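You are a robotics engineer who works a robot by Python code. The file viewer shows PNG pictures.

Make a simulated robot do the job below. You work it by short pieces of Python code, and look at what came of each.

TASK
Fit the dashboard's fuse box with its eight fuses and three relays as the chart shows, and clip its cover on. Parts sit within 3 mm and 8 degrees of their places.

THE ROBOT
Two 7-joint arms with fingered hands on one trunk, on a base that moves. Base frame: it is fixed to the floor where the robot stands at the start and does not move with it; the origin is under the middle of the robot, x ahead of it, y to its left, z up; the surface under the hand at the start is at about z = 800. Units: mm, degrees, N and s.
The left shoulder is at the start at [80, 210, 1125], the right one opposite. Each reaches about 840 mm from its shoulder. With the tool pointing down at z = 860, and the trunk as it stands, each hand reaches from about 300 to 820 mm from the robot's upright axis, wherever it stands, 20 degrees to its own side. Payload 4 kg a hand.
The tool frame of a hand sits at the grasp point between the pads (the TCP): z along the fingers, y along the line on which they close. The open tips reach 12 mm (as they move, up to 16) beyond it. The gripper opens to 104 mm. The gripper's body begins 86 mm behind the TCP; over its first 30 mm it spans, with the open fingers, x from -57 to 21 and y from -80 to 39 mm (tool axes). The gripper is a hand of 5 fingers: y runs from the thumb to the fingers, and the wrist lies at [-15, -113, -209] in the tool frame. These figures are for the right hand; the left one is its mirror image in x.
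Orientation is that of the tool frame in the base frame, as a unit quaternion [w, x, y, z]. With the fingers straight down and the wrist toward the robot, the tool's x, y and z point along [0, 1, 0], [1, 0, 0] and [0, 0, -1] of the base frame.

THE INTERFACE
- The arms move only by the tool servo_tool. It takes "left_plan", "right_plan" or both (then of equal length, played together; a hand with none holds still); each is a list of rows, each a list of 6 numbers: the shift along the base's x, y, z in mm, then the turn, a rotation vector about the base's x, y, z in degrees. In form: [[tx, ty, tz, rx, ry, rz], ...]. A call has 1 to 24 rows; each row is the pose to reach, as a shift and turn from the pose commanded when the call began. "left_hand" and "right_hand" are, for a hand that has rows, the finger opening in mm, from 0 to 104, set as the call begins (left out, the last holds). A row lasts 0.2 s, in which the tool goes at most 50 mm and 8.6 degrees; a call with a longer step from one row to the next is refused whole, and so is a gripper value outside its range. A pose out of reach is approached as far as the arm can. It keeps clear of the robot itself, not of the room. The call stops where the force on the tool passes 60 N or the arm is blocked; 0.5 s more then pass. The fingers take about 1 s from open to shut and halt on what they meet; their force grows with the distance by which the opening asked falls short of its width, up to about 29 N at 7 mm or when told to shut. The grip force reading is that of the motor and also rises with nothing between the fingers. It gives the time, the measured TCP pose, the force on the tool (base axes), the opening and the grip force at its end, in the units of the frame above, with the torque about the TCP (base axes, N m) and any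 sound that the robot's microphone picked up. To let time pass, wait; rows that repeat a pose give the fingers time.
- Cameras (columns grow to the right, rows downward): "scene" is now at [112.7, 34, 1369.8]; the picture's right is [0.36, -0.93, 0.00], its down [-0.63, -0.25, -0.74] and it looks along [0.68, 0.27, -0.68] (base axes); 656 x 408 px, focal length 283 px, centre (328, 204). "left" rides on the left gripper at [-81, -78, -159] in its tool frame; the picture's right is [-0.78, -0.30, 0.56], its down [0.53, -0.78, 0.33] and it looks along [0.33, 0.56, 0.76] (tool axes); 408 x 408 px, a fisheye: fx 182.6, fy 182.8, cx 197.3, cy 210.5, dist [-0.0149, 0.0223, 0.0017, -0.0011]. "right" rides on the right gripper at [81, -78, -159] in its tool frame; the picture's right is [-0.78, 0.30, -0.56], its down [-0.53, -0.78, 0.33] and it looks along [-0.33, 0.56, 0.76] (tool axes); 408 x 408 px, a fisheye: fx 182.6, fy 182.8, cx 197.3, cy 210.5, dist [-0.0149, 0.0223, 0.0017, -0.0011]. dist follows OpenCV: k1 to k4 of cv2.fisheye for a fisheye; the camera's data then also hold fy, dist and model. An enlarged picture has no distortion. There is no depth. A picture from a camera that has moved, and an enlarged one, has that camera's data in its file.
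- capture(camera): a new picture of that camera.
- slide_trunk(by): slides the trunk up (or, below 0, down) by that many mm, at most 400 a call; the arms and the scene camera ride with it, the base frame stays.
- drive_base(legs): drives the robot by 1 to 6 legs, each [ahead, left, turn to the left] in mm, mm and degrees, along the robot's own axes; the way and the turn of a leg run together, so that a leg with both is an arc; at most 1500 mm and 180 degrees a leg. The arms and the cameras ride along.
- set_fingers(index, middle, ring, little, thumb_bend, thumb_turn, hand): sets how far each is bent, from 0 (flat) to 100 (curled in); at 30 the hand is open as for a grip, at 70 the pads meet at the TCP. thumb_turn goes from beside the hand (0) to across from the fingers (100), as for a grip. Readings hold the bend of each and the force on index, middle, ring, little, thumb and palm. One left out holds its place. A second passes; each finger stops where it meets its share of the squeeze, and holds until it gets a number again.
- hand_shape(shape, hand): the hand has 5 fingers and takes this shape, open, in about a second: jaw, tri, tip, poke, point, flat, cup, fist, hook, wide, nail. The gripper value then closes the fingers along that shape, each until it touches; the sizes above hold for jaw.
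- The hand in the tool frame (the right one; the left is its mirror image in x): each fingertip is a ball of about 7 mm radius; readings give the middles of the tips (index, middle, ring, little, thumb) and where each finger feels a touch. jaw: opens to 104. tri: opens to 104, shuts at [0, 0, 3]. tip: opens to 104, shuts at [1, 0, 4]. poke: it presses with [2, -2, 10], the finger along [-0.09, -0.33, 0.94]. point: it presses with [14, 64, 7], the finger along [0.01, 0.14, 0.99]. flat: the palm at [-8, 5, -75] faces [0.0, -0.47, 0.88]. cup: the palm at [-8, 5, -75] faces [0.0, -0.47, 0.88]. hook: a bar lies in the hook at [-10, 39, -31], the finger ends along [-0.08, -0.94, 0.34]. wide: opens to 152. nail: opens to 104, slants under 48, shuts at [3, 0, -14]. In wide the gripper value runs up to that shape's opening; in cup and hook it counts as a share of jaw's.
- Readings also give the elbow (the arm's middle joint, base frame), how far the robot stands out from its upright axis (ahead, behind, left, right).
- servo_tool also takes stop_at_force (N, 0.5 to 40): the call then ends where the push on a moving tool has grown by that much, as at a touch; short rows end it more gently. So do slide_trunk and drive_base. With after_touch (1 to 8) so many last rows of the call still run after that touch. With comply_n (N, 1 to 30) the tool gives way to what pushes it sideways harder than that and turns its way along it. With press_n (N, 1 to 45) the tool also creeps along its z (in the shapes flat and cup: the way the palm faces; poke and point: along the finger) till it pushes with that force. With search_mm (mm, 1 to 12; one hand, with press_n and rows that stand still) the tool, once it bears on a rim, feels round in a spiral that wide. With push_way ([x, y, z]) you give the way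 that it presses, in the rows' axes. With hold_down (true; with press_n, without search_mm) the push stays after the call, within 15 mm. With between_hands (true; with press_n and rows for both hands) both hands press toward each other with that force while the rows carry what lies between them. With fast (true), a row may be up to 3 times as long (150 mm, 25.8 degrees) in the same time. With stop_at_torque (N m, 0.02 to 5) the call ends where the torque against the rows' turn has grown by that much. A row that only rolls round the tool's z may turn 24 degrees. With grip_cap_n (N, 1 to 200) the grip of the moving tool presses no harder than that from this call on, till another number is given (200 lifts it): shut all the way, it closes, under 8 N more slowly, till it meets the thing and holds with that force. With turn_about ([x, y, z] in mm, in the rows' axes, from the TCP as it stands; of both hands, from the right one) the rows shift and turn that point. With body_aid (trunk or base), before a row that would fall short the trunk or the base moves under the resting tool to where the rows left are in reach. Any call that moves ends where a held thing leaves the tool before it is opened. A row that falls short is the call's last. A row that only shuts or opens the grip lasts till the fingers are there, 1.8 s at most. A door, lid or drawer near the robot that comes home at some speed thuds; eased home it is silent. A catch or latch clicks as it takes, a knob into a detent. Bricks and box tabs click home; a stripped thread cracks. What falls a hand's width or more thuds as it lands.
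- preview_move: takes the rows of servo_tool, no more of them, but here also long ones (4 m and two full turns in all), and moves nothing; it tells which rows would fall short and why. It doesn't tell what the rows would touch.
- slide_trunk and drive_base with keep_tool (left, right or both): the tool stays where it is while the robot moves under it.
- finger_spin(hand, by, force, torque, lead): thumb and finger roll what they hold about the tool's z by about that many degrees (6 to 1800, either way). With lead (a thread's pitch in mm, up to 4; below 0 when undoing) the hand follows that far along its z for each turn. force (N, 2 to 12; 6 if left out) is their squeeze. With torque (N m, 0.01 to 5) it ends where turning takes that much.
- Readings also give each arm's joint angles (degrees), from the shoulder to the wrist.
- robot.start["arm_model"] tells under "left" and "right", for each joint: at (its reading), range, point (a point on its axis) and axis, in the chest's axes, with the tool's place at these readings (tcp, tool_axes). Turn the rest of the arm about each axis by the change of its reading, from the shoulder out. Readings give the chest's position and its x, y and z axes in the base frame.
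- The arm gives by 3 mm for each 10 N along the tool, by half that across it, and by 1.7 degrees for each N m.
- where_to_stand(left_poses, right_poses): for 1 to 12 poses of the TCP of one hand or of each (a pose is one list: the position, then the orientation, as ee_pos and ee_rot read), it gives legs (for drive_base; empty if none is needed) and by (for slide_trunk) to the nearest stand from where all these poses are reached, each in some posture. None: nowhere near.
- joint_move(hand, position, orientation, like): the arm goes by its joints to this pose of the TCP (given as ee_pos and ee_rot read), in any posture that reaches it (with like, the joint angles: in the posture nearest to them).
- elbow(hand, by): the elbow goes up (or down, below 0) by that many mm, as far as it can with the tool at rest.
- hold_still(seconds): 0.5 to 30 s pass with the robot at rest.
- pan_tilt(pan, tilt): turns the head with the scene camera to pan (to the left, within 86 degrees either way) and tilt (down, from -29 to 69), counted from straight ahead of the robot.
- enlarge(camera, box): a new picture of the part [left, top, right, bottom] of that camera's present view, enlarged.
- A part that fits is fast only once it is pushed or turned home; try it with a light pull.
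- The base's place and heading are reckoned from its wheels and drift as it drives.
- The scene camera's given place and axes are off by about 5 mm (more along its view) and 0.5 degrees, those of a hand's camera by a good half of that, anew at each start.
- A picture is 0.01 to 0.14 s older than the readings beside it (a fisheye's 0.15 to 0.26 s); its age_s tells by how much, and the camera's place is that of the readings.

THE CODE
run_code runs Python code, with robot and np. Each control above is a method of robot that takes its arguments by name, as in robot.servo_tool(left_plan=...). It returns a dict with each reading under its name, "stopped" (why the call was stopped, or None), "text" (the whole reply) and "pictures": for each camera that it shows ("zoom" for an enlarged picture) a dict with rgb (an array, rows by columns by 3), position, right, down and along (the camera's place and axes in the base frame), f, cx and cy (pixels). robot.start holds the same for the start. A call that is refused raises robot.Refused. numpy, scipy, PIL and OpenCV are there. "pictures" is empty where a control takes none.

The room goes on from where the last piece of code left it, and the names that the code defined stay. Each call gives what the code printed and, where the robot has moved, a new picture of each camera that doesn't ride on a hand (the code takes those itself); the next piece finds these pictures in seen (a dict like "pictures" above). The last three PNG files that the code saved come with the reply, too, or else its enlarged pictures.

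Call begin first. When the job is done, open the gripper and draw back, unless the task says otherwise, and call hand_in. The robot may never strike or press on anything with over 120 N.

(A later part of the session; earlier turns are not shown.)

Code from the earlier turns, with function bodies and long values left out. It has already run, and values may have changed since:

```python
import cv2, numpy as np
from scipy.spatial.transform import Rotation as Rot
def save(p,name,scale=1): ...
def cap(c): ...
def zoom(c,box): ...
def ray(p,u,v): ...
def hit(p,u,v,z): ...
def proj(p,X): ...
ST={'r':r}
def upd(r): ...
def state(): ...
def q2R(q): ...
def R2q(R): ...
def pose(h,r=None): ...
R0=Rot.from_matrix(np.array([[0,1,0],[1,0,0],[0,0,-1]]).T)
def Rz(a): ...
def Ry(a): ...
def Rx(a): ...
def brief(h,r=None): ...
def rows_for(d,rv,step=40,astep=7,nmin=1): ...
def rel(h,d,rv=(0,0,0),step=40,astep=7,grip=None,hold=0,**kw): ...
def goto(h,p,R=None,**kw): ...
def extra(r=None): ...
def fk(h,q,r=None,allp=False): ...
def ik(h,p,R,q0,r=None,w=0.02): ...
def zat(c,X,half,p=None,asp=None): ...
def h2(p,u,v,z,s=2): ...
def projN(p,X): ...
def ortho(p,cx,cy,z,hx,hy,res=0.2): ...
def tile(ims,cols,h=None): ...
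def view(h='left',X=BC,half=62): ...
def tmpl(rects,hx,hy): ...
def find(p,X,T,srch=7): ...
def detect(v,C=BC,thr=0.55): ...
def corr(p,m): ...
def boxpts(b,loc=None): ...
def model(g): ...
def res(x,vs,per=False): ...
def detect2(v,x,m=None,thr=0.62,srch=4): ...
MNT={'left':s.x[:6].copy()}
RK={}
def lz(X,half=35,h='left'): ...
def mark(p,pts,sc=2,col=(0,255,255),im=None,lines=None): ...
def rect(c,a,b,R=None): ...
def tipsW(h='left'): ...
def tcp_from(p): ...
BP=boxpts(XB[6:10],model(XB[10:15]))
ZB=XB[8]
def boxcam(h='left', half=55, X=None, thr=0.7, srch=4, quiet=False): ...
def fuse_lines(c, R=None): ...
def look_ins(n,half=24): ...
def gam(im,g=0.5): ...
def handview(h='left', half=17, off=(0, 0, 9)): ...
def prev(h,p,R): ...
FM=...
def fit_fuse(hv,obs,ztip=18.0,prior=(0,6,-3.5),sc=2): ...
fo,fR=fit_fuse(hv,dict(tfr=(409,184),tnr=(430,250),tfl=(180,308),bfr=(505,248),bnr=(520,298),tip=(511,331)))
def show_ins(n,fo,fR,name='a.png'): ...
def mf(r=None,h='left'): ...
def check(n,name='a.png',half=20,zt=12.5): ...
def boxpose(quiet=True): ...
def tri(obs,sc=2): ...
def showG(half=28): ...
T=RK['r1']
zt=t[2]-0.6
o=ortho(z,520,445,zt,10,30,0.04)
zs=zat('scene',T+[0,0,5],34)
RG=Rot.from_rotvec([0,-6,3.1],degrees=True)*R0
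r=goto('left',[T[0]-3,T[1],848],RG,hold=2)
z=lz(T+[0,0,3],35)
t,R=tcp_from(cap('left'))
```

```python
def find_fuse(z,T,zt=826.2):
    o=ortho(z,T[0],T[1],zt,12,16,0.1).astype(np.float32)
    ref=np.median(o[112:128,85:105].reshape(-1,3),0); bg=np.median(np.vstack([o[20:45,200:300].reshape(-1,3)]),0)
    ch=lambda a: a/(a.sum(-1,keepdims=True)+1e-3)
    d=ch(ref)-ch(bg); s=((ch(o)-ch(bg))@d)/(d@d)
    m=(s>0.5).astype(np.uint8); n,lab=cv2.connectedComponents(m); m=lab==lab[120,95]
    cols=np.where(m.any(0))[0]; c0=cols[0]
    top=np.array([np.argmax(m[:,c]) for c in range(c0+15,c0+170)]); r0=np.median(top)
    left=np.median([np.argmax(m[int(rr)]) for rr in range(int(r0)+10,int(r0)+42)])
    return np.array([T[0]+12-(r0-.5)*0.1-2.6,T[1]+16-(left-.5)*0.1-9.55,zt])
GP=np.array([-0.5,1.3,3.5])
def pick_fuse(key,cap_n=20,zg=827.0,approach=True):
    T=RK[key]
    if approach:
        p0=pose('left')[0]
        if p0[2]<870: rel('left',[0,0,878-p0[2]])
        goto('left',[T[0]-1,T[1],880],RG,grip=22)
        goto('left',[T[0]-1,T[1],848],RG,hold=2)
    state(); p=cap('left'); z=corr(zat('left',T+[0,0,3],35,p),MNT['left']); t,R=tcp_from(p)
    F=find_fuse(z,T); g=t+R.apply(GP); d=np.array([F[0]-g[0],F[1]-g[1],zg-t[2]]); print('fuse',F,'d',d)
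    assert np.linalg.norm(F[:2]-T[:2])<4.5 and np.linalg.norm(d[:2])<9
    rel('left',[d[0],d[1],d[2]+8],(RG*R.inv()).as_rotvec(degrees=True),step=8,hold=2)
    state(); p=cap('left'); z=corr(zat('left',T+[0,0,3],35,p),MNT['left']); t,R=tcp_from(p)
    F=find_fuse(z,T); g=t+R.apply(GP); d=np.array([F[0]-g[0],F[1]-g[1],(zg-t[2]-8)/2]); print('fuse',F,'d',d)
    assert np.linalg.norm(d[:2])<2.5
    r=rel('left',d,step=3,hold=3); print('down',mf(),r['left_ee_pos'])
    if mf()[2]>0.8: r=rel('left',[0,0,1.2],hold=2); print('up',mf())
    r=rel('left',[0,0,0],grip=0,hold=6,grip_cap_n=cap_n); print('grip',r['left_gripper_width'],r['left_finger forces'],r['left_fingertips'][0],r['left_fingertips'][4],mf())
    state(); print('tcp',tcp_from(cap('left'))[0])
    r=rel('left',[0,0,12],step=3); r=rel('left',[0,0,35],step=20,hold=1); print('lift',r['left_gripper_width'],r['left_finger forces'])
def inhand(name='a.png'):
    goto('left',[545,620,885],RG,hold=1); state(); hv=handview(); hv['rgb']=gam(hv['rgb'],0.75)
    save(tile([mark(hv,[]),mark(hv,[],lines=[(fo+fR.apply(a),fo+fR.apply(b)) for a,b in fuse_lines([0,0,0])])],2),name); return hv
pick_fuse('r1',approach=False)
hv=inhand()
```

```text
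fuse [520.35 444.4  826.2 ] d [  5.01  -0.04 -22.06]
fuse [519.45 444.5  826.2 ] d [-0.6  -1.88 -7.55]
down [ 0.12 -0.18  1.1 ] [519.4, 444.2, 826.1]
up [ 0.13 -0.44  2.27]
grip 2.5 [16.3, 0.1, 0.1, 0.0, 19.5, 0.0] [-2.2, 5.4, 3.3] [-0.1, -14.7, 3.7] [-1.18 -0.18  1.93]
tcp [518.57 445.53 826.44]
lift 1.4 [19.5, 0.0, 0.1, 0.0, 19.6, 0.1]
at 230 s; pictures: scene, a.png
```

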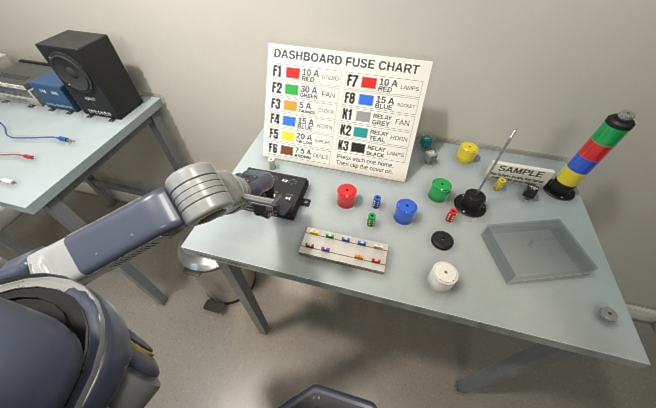

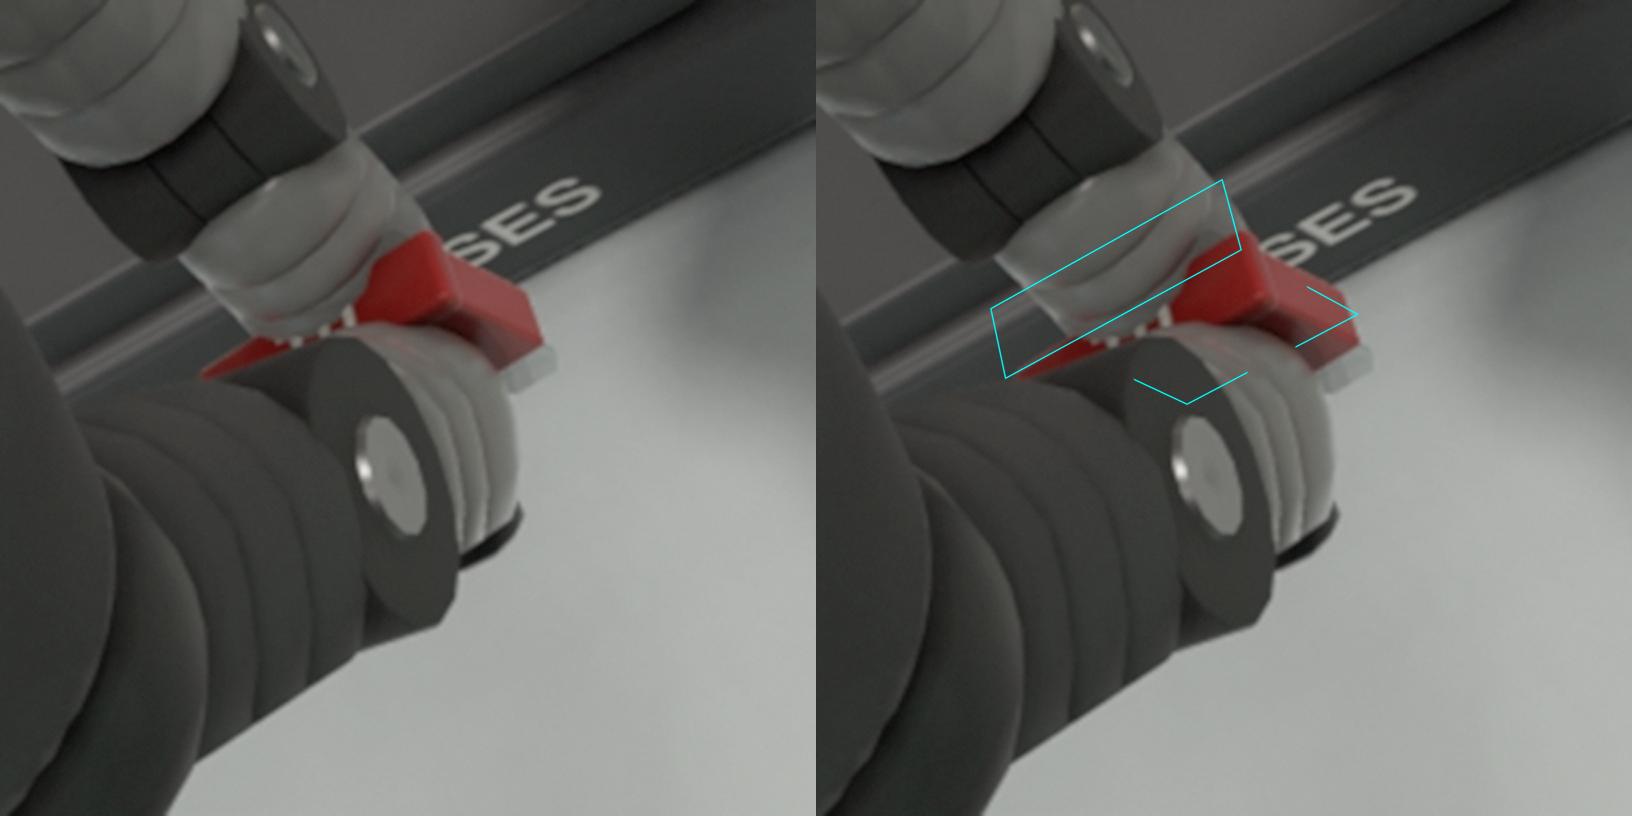

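```python
print(ST['r']['left_fingertips'])
fo,fR=fit_fuse(hv,dict(tfr=(431,229),tnr=(450,297),tfl=(200,370),bfr=(528,293),bnr=(544,343),tip=(535,381)),ztip=18.5)
def over(n,h=4):
    Rt=fR.inv()
    goto('left',BP[n]+[0,0,30]-Rt.apply(fo),Rt)
    goto('left',BP[n]+[1.5,0,h+2]-Rt.apply(fo),Rt,hold=2)
    e,er=show_ins(n,fo,fR)
    rel('left',[-e[0],-e[1],1.8-e[2]],-er,hold=3)
    e,er=show_ins(n,fo,fR)
    return e,er
e,er=over('F1')
```

```text
[[-1.8, 3.8, 3.4], [8.5, -2.2, -58.6], [25.1, -3.6, -66.1], [36.3, -6.2, -70.4], [-2.4, -10.0, 2.1]]
fuse in tool [-0.86 -3.2  18.56 -0.21  6.73  0.03] res [-1.02 -0.6   0.15 -0.3  -0.64  0.09  0.79  0.47  1.69  1.8  -0.53 -0.76]
feat ['F2', 'F3', 'F5', 'F6', 'K1', 'K2'] corr [-0.22  1.35 -0.44  0.02 -0.13 -0.02] res 0.11
tcp(box frame) - slot [ 0.8   2.4  25.23] rot [ 0.04 -6.6  -0.18]
blade tips - slot [-0.25  1.56  6.42] fuse rot [-0.17  0.13 -0.16]
feat ['F2', 'F3', 'F5', 'F6', 'K1', 'K2'] corr [ 0.49  0.63 -1.68  0.04 -0.04 -0.01] res 0.1
tcp(box frame) - slot [ 1.18  0.63 21.49] rot [ 0.14 -7.09  0.29]
blade tips - slot [ 0.31 -0.19  2.68] fuse rot [-0.09 -0.37  0.32]
at 236 s; pictures: scene, a.png
```

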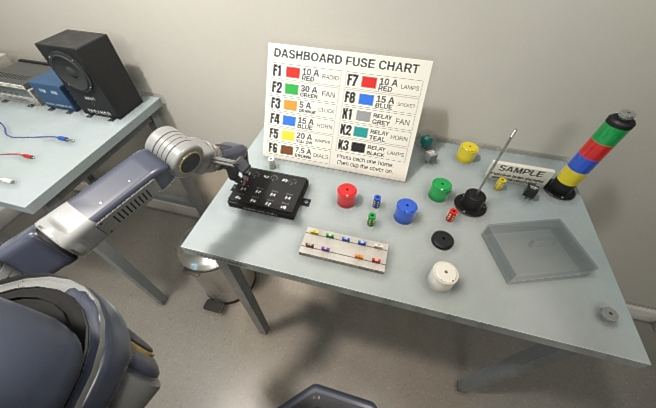

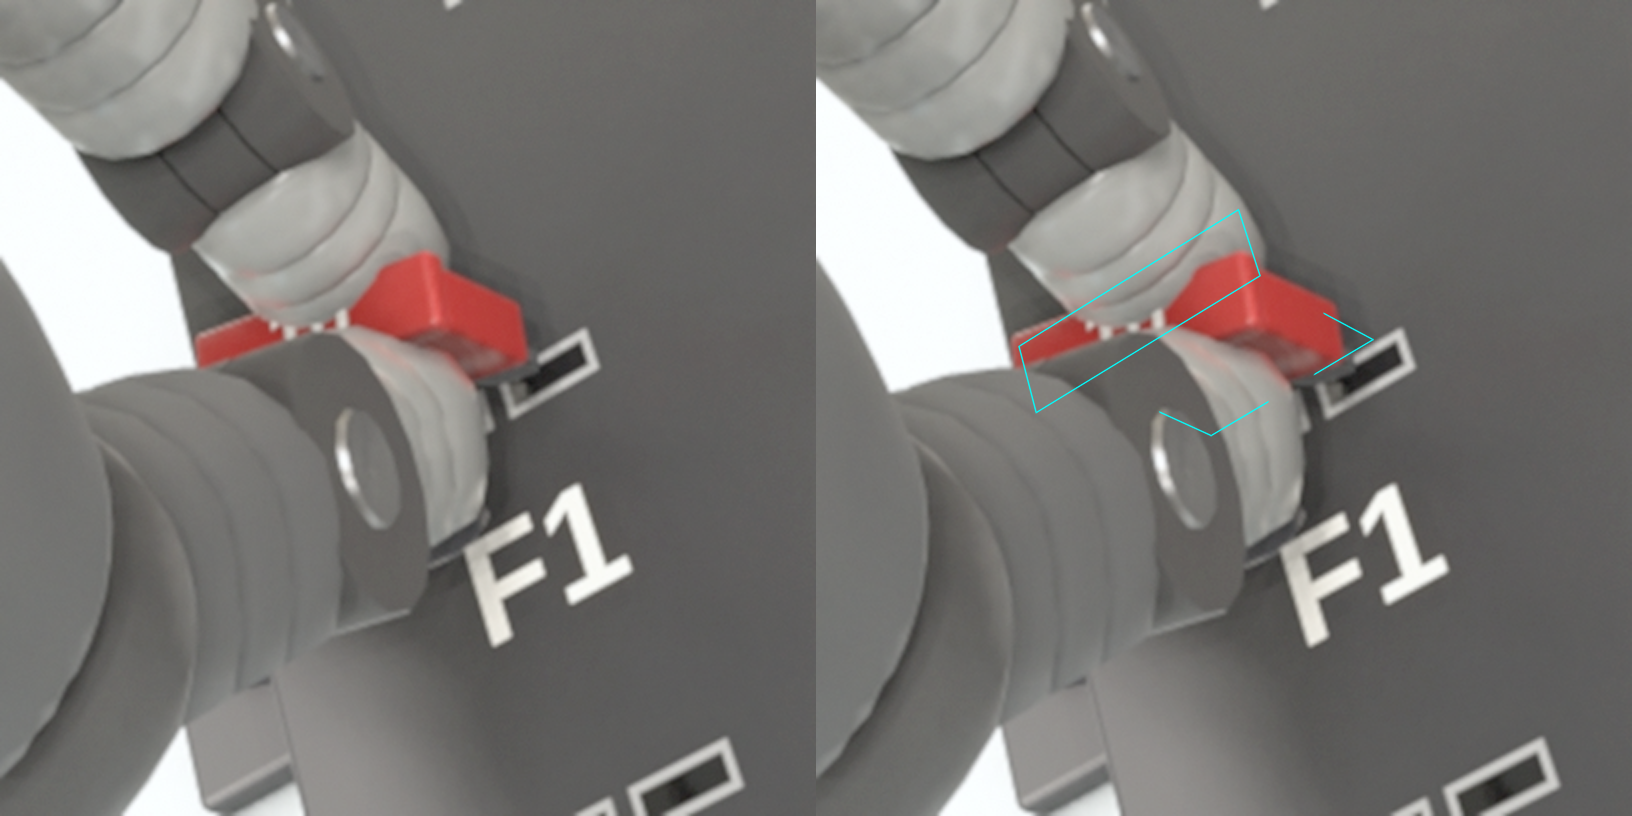

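```python
r=rel('left',[0,0,2],grip=0,hold=5,grip_cap_n=10); print(r['left_finger forces'],r['left_fingertips'],r['left_gripper_width'])
r=upd(robot.hold_still(seconds=2)); print(r['left_finger forces'],r['left_fingertips'])
hv=handview(); hv['rgb']=gam(hv['rgb'],0.5)
r=upd(robot.hold_still(seconds=3)); print(r['left_finger forces'],r['left_fingertips'])
hv2=handview(); hv2['rgb']=gam(hv2['rgb'],0.5)
save(tile([mark(hv,[]),mark(hv2,[])],2),'a.png')
```

```text
[10.3, 0.0, 0.0, 0.0, 9.9, 0.1] [[-1.5, 1.2, 3.2], [8.5, -2.2, -58.6], [25.1, -3.6, -66.1], [36.3, -6.2, -70.4], [0.4, -11.3, 3.2]] 1.8
[9.3, 0.1, 0.0, 0.0, 9.0, 0.0] [[-1.5, 1.2, 3.2], [8.5, -2.2, -58.6], [25.1, -3.6, -66.1], [36.3, -6.2, -70.4], [0.0, -11.0, 2.9]]
[9.4, 0.0, 0.0, 0.0, 8.9, 0.0] [[-1.5, 1.2, 3.2], [8.5, -2.2, -58.6], [25.1, -3.6, -66.1], [36.3, -6.2, -70.4], [0.0, -11.0, 2.9]]
at 242 s; pictures: scene, a.png
```

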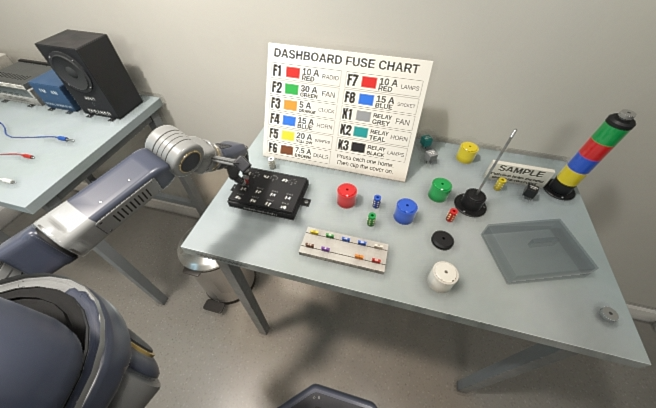

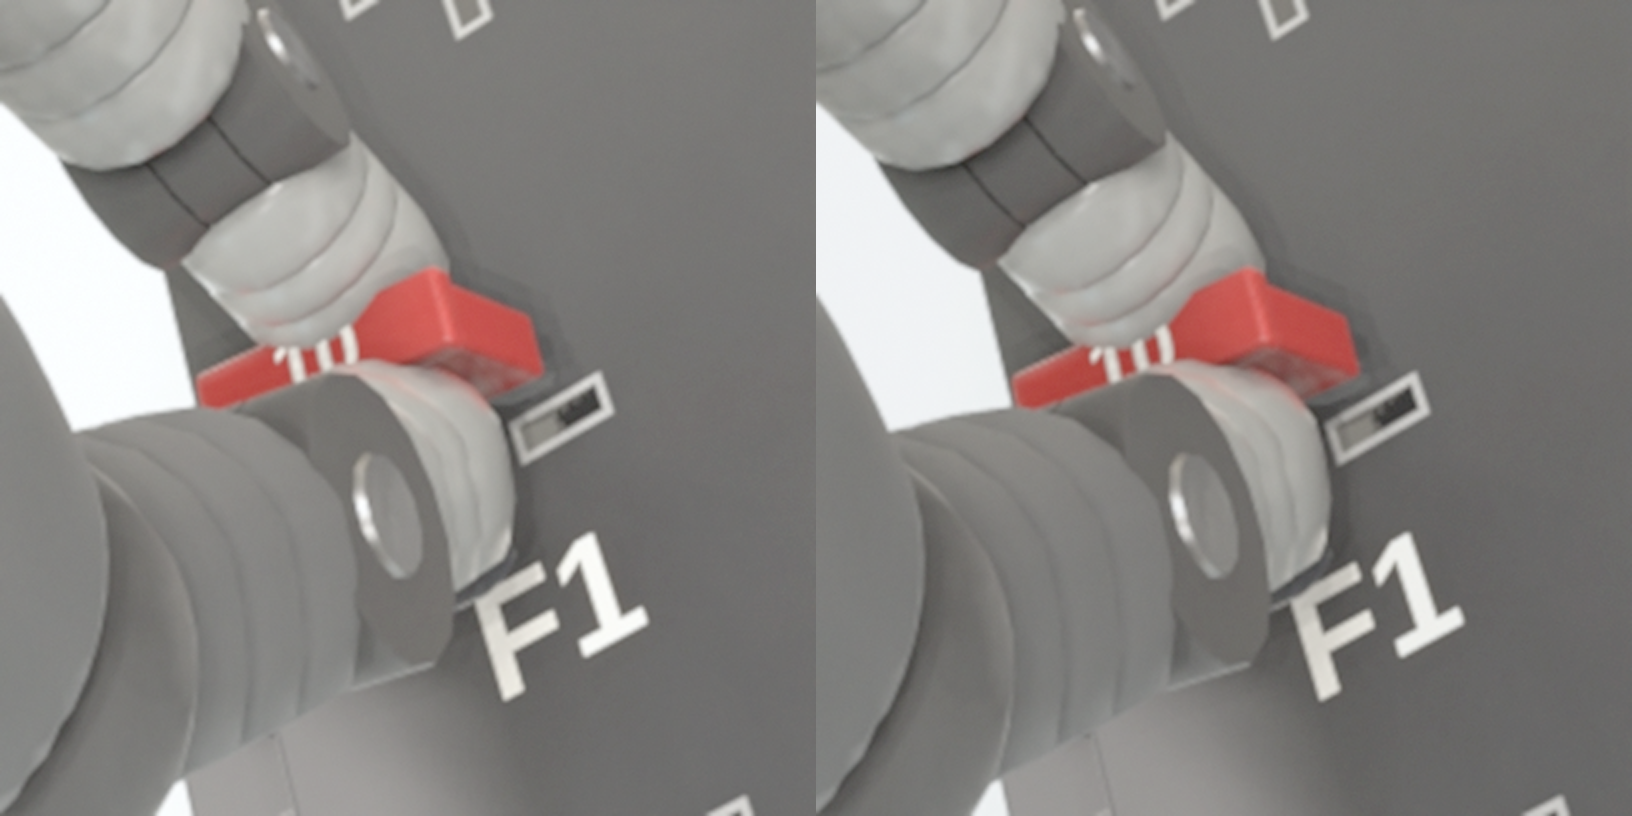

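```python
FM.update(bfr=[2.0,-9.1,6.5],bnr=[-1.9,-9.0,6.5],bfl=[2.0,9.1,6.5])
fo,fR=fit_fuse(hv2,dict(tfr=(437,266),tnr=(455,335),tfl=(196,376),bfr=(532,320),bnr=(545,372)),ztip=18.3,prior=(0,4,-6))
def align(n,h,it=1):
    for i in range(it):
        t,R,p,m=boxpose(); c=t+R.apply(fo); Rt=fR.inv()
        d=BP[n]+[0,0,h]-Rt.apply(fo)-t
        rel('left',d,(Rt*R.inv()).as_rotvec(degrees=True),step=5,astep=3,hold=3)
    return show_ins(n,fo,fR)
e,er=align('F1',3); e,er=align('F1',1.5)
```

```text
fuse in tool [-0.52 -3.6  18.31 -0.2   2.98 -6.2 ] res [-0.09 -1.32  0.06  0.86  0.3   0.13 -0.12 -0.36 -0.16  0.67]
feat ['F2', 'F3', 'F5', 'F6', 'K1', 'K2'] corr [ 0.89  0.26 -0.24  0.05 -0.04 -0.03] res 0.12
tcp(box frame) - slot [ 2.06 -0.01 23.33] rot [ 0.51 -2.6   5.86]
blade tips - slot [-0.64 -0.69  4.88] fuse rot [ 0.3   0.4  -0.33]
feat ['F2', 'F3', 'F5', 'F6', 'K1', 'K2'] corr [ 0.67  1.36  0.1  -0.02 -0.07 -0.04] res 0.11
tcp(box frame) - slot [ 2.87  0.78 20.56] rot [ 0.11 -3.14  6.35]
blade tips - slot [ 0.36 -0.04  2.08] fuse rot [-0.09 -0.17  0.15]
at 247 s; pictures: scene, a.png
```

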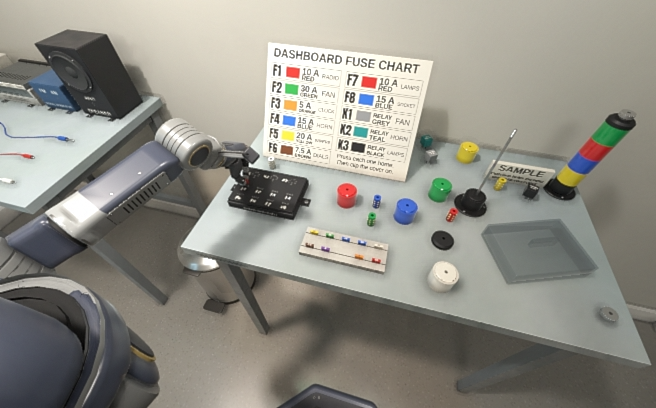

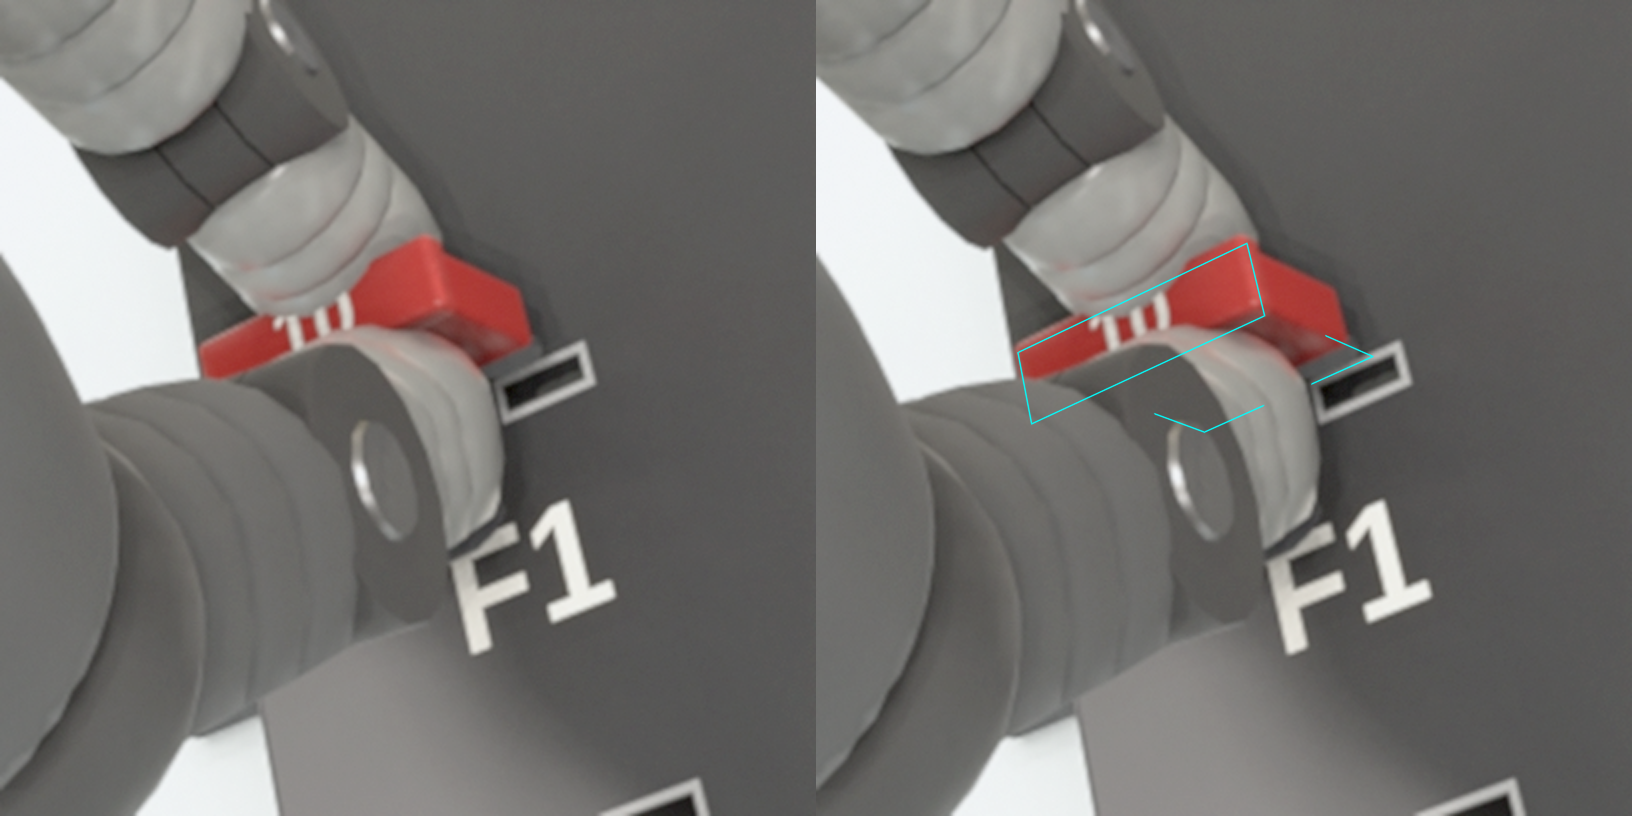

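```python
def snd(r=None):
    r=r or ST['r']; ks=('left_','right_','t:','trunk travel','robot x','stands out','chest ','head pan','left joints allow','right joints allow')
    return [l for l in r['text'].split('\n') if not l.startswith(ks)]
def steps(n,dz,fmax,h='left'):
    for i in range(n):
        r=rel(h,[0,0,-dz],hold=3); f=mf(r,h); print(i,f,r[h+'_ee_pos'],r[h+'_finger forces'][0],r[h+'_finger forces'][4],r[h+'_fingertips'][0],r[h+'_fingertips'][4],snd(r))
        if f[2]>fmax: break
r=rel('left',[-0.7,0,0],hold=2)
steps(6,1.2,3.5)
e,er=show_ins('F1',fo,fR)
```

```text
0 [ 0.05 -0.08 -0.35] [645.9, 731.2, 849.9] 9.0 9.0 [-1.9, 3.3, 2.7] [-0.4, -11.4, 3.7] []
1 [0.5  0.07 0.9 ] [645.7, 728.7, 848.6] 9.9 9.2 [-1.9, 3.3, 2.7] [-0.4, -11.4, 3.7] []
2 [0.78 0.12 1.08] [645.6, 728.7, 848.6] 9.8 9.0 [-1.9, 3.3, 2.7] [-0.4, -11.4, 3.7] []
3 [1.04 0.   2.69] [646.4, 729.5, 847.4] 10.1 9.2 [-1.9, 3.3, 2.7] [-0.4, -11.4, 3.7] []
4 [ 0.7  -0.41  3.85] [646.4, 729.8, 847.2] 10.1 9.0 [-1.9, 3.3, 2.7] [-0.4, -11.4, 3.7] []
feat ['F2', 'F3', 'F5', 'F6', 'K1'] corr [ 0.38  1.25  0.38 -0.01 -0.04  0.03] res 0.1
tcp(box frame) - slot [ 1.76  0.58 16.5 ] rot [ 0.14 -3.29  6.35]
blade tips - slot [-0.71 -0.23 -1.98] fuse rot [-0.05 -0.31  0.15]
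at 252 s; pictures: scene, a.png
```

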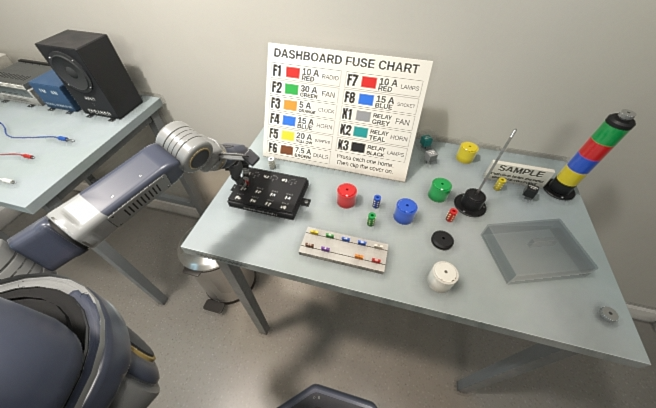

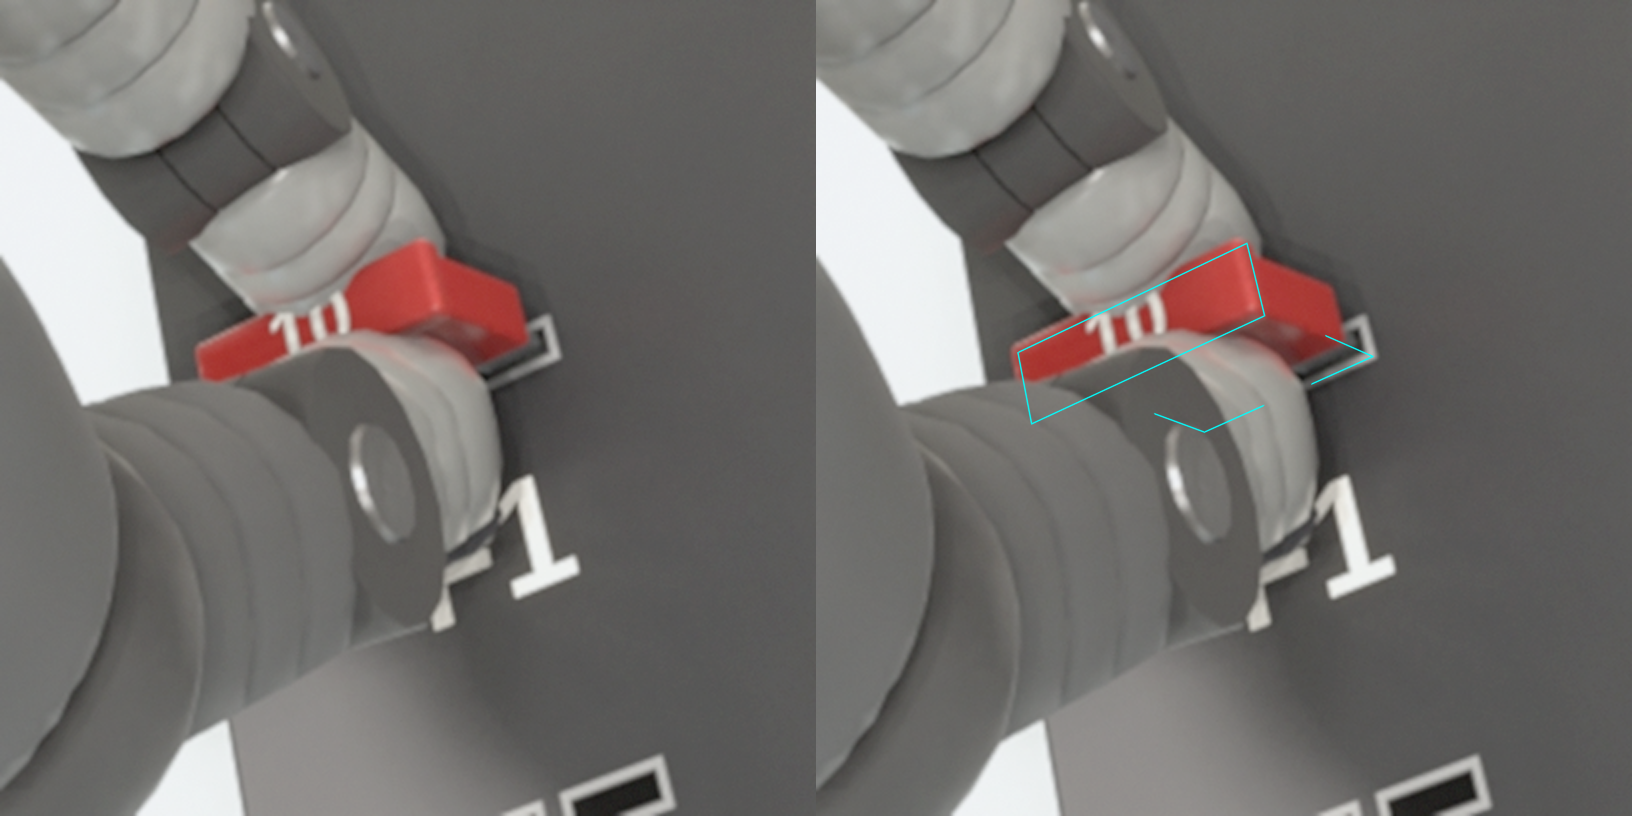

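```python
r=rel('left',[0.5,0,0],grip=0,hold=4,grip_cap_n=15); print(mf(),r['left_finger forces'])
steps(6,1.2,12)
e,er=show_ins('F1',fo,fR)
```

```text
[ 0.71 -0.54  4.32] [14.3, 0.0, 0.1, 0.0, 13.7, 0.1]
0 [-0.04 -0.47  4.68] [646.6, 730.8, 846.4] 14.0 14.3 [-1.8, 2.2, 3.4] [-0.4, -11.4, 3.7] []
1 [ 0.13 -0.26  6.92] [647.1, 730.5, 845.2] 14.6 13.9 [-1.8, 2.2, 3.4] [-0.4, -11.4, 3.7] []
2 [ 0.3  -0.21  8.04] [647.2, 728.9, 844.5] 14.6 14.2 [-1.8, 2.2, 3.4] [-0.4, -11.4, 3.7] []
3 [-0.11  0.5   8.82] [647.1, 728.8, 844.2] 14.8 14.1 [-1.8, 2.2, 3.4] [-0.4, -11.4, 3.7] []
4 [-0.07  0.69 10.37] [647.5, 729.5, 843.8] 14.8 14.6 [-1.8, 2.2, 3.4] [-0.4, -11.4, 3.7] []
5 [-1.55  0.61 10.54] [648.0, 729.9, 843.5] 14.5 15.7 [-1.8, 2.2, 3.4] [-0.4, -11.4, 3.7] []
feat ['F2', 'F3', 'F5', 'F6', 'K1'] corr [ 0.09  0.04 -0.82  0.08 -0.07  0.04] res 0.1
tcp(box frame) - slot [ 2.97  0.37 12.72] rot [ 0.24 -3.4   6.33]
blade tips - slot [ 0.54 -0.41 -5.77] fuse rot [ 0.06 -0.42  0.13]
at 259 s; pictures: scene, a.png
```

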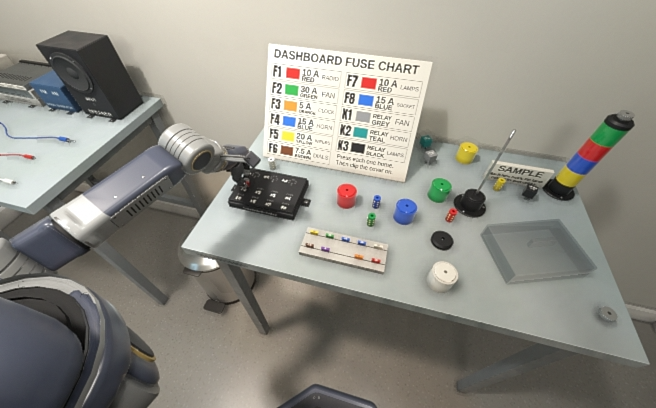

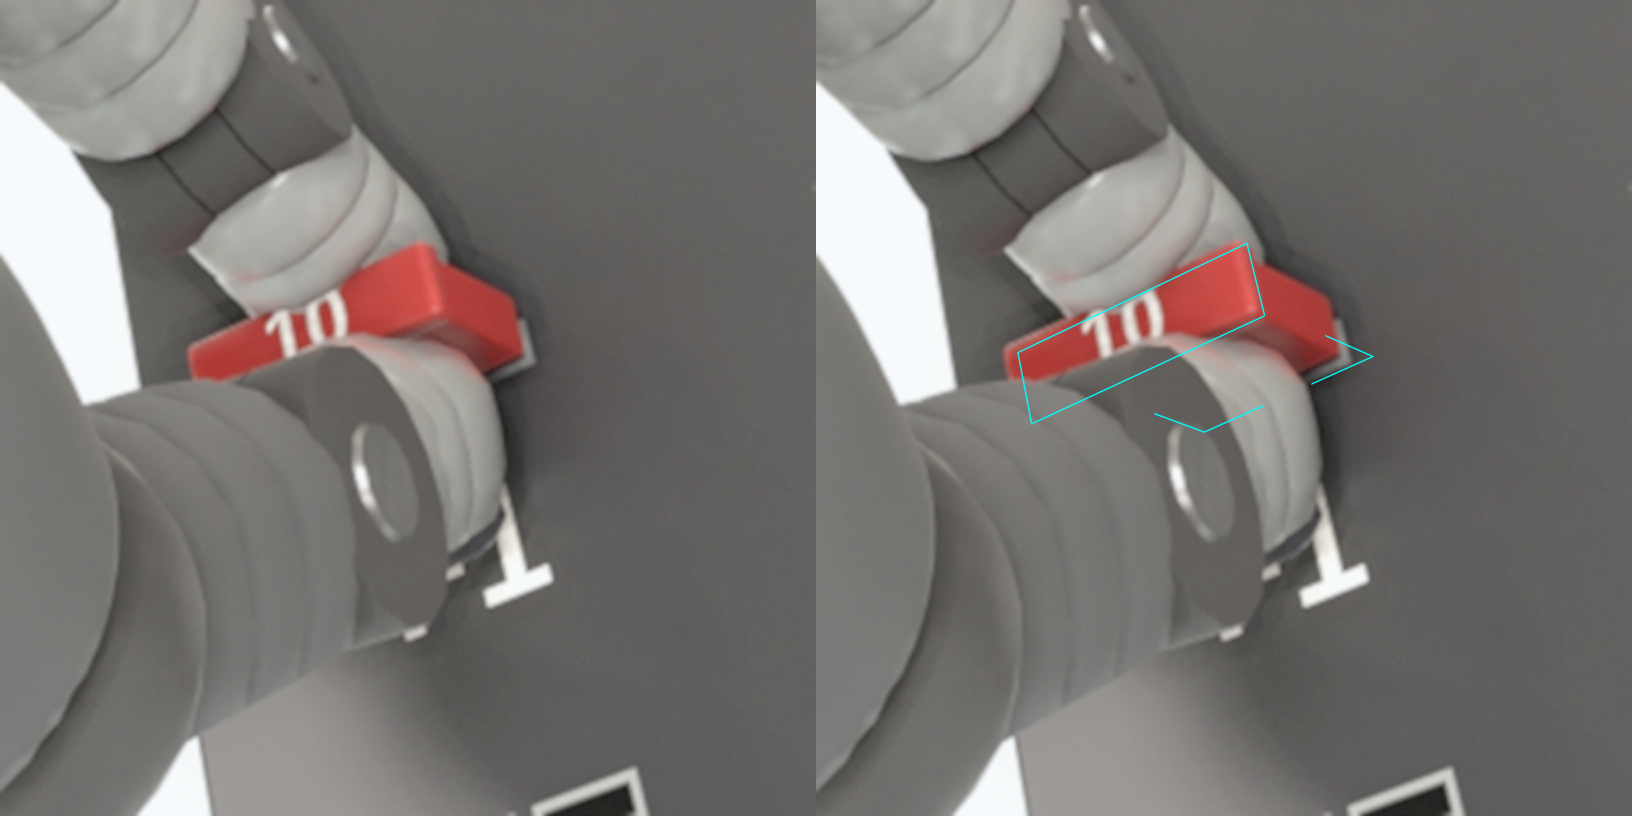

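```python
r=rel('left',[-0.4,0,0],hold=2)
steps(6,1.2,19)
e,er=show_ins('F1',fo,fR)
```

```text
0 [-0.24  0.48 10.23] [646.8, 729.7, 842.3] 15.0 15.5 [-1.8, 2.2, 3.4] [-0.4, -11.4, 3.7] []
1 [-0.66  1.36 12.59] [646.8, 729.5, 842.1] 15.3 18.0 [-1.8, 2.2, 3.4] [-0.4, -11.4, 3.7] []
2 [-0.84  1.88 14.32] [646.7, 729.2, 842.0] 15.5 20.7 [-1.8, 2.2, 3.4] [-0.4, -11.4, 3.7] []
3 [-1.52  2.15 17.27] [646.9, 729.2, 841.1] 15.2 22.1 [-3.2, 2.2, 2.8] [0.7, -9.6, 1.9] []
4 [-2.74  0.7  17.64] [646.9, 729.3, 841.1] 15.0 23.7 [-3.2, 2.2, 2.8] [0.7, -9.6, 1.9] []
5 [-2.68  0.95 20.71] [646.7, 729.3, 840.9] 15.3 27.2 [-2.8, 2.6, 3.7] [0.7, -9.6, 1.9] []
feat ['F2', 'F3', 'F5', 'F6', 'K1'] corr [ 0.56  1.57 -0.26  0.   -0.05  0.01] res 0.09
tcp(box frame) - slot [ 1.77 -0.26 11.53] rot [ 0.15 -3.55  6.38]
blade tips - slot [-0.62 -1.07 -6.96] fuse rot [-0.03 -0.57  0.18]
at 266 s; pictures: scene, a.png
```

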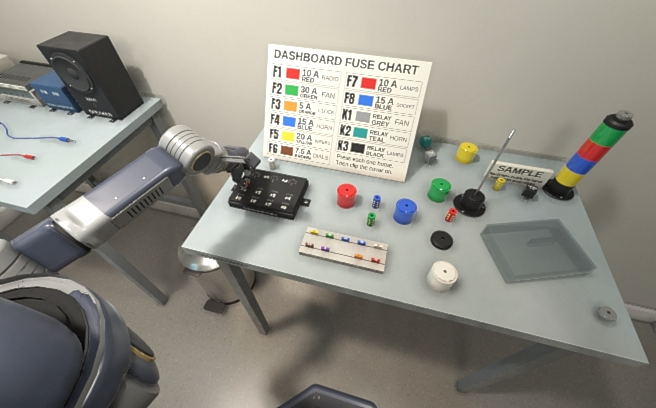

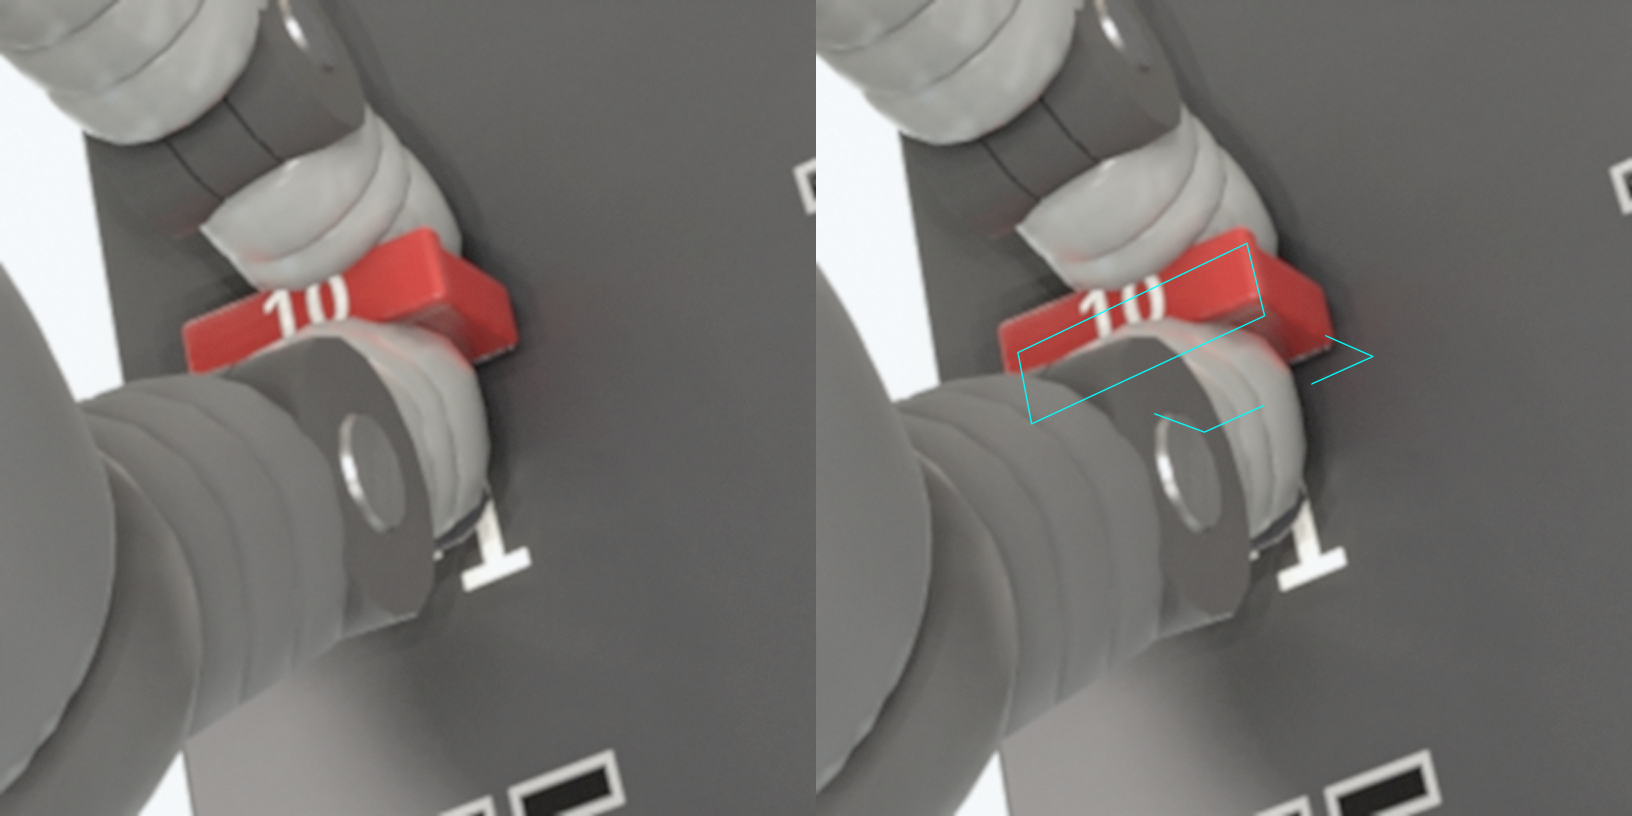

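```python
def release():
    for i in range(10):
        f=mf()[2]
        if f<2.5: break
        rel('left',[0,0,min(3,max(0.8,(f-1.5)*0.33))],hold=3); print('unload',mf(),snd())
    r=rel('left',[0,0,0],grip=18,hold=4); print(mf(),snd())
    r=rel('left',[0,0,18],step=6,hold=1); state()
release()
z=check('F1')
```

```text
unload [-2.65  0.65 15.73] []
unload [-1.89 -0.43 11.39] []
unload [ 0.08 -0.2   7.43] []
unload [ 1.08 -0.63  4.17] []
unload [ 0.39 -0.42  0.39] []
[ 0.51 -0.21  2.29] []
feat ['F2', 'F3', 'F5', 'F6', 'K1'] corr [ 0.73  0.83  0.42  0.03 -0.01  0.06] res 0.1
at 274 s; pictures: scene, a.png
```

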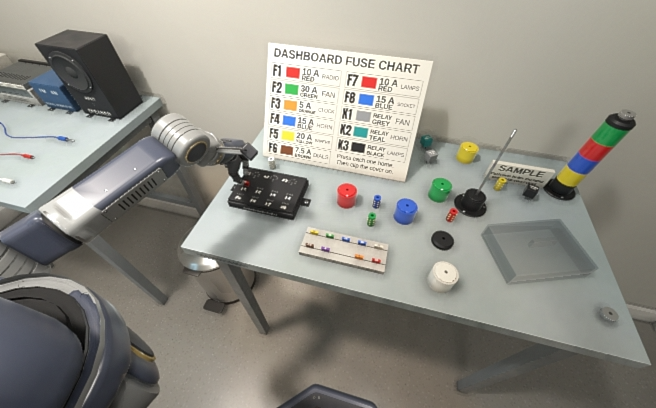

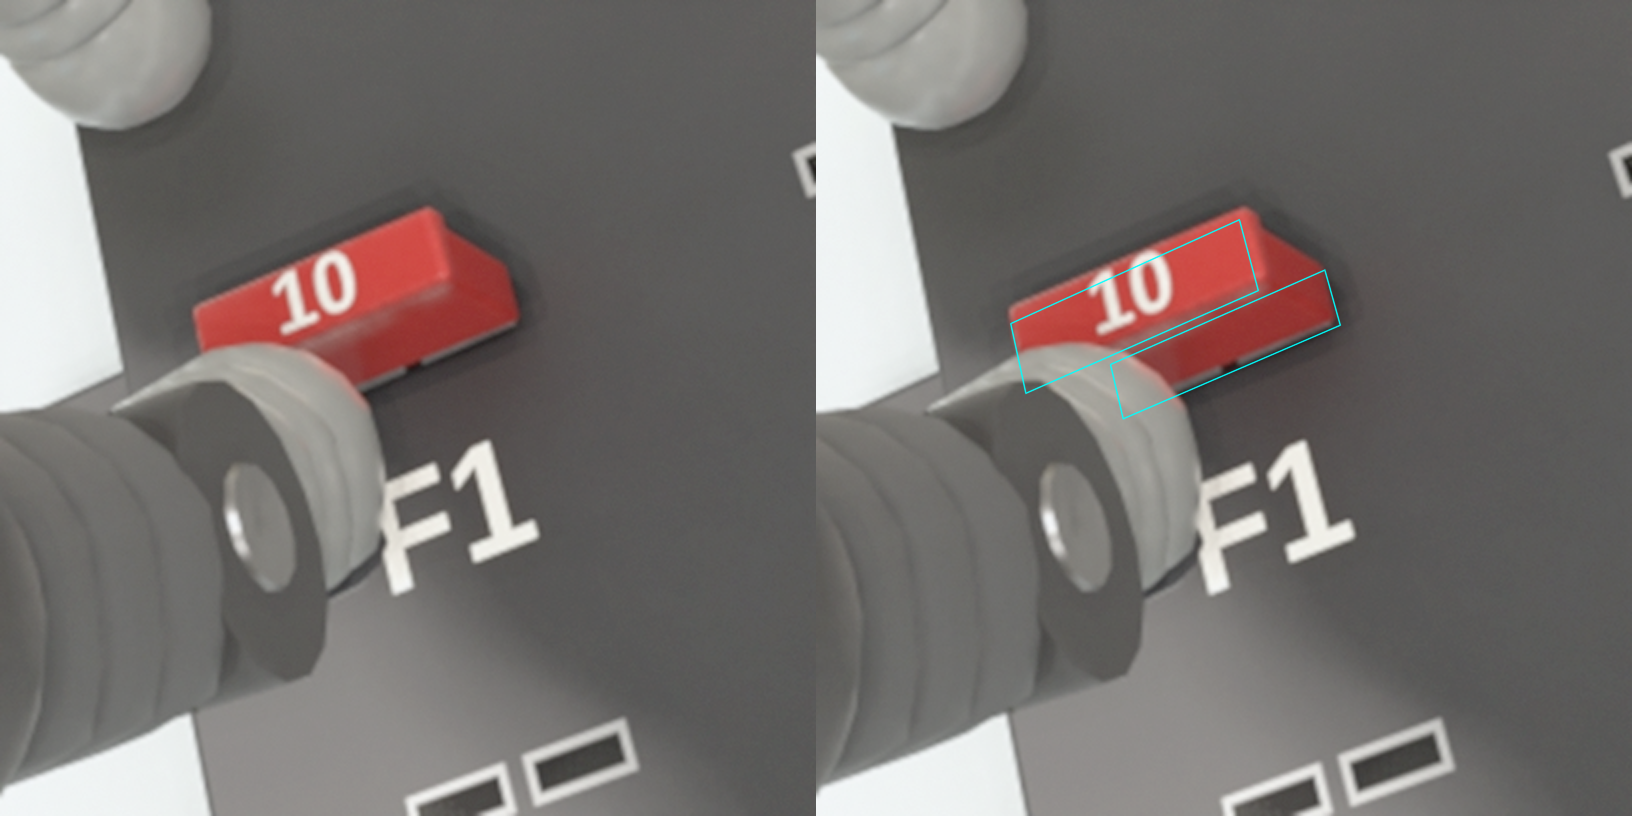

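```python
def regrip(n,h=15.0,cap_n=14,gp=(-0.5,0.5,3.5)):
    t,R,p,m=boxpose(); g=t+RG.apply(gp)
    rel('left',[BP[n][0]-g[0],BP[n][1]-g[1],0],(RG*R.inv()).as_rotvec(degrees=True),hold=1)
    rel('left',[0,0,ZB+h+3-t[2]],step=6,hold=3)
    t,R,p,m=boxpose(); g=t+R.apply(gp)
    rel('left',[BP[n][0]-g[0],BP[n][1]-g[1],ZB+h-t[2]],hold=3); print(mf())
    r=rel('left',[0,0,0],grip=0,hold=6,grip_cap_n=cap_n); print('grip',mf(),r['left_finger forces'],r['left_fingertips'][0],r['left_fingertips'][4])
    t,R,p,m=boxpose(); print('tcp',t-BP[n])
regrip('F1')
z0=check('F1',None)
steps(9,1.2,16)
t,R,p,m=boxpose(); print('tcp',t-BP['F1'])
z1=check('F1',None)
save(tile([mark(q,[],lines=rect(BP['F1']+[0,0,12.5],5.2,19.1)+rect(BP['F1'],4.2,18.4)) for q in(z0,z1)],2),'a.png')
```

```text
[ 0.07 -0.17  0.62]
grip [-0.72  1.1   0.24] [12.7, 0.0, 0.1, 0.1, 13.6, 0.0] [-4.6, 6.6, 4.2] [-1.6, -7.1, 3.4]
tcp [-1.12  1.61 12.83]
feat ['F2', 'F3', 'F5', 'F6', 'K1'] corr [ 0.67  0.46 -1.64  0.05 -0.04  0.1 ] res 0.12
0 [-1.96  1.86  0.2 ] [643.6, 731.0, 842.8] 12.1 14.4 [-4.6, 6.6, 4.2] [-2.2, -6.6, 3.1] []
1 [-3.2   2.86  0.81] [645.3, 731.4, 843.0] 12.0 16.2 [-4.6, 6.6, 4.2] [-1.9, -8.2, 3.4] []
2 [-3.05  3.42  2.28] [645.1, 731.3, 842.9] 12.4 17.5 [-4.6, 6.6, 4.2] [-2.8, -7.2, 2.7] []
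3 [-4.58  3.79  5.75] [645.2, 731.6, 842.8] 12.5 21.0 [-4.6, 6.6, 4.2] [-3.5, -7.4, 3.0] []
4 [-3.77  3.55  5.86] [645.0, 731.6, 842.7] 13.2 20.8 [-4.6, 6.6, 4.2] [-3.5, -7.4, 3.0] []
5 [-4.65  2.85  7.61] [644.2, 731.3, 842.9] 13.3 24.2 [-0.8, 5.4, 2.9] [-1.9, -8.3, 3.1] []
6 [-4.5   1.68  9.11] [644.0, 731.2, 843.2] 12.5 22.6 [-1.1, 6.1, 3.9] [-2.3, -7.0, 3.1] []
7 [-4.19  1.36 11.89] [643.7, 731.3, 843.1] 12.7 25.5 [-2.6, 6.5, 3.6] [-2.3, -7.0, 3.1] []
8 [-4.31  2.11 12.23] [643.7, 730.8, 843.0] 14.4 30.6 [-1.4, 5.8, 3.8] [-1.0, -6.4, 2.1] []
tcp [-0.95  0.7  12.53]
feat ['F2', 'F5', 'F6', 'K1'] corr [-0.58  0.37  0.31  0.03 -0.12  0.01] res 0.1
at 290 s; pictures: scene, a.png
```

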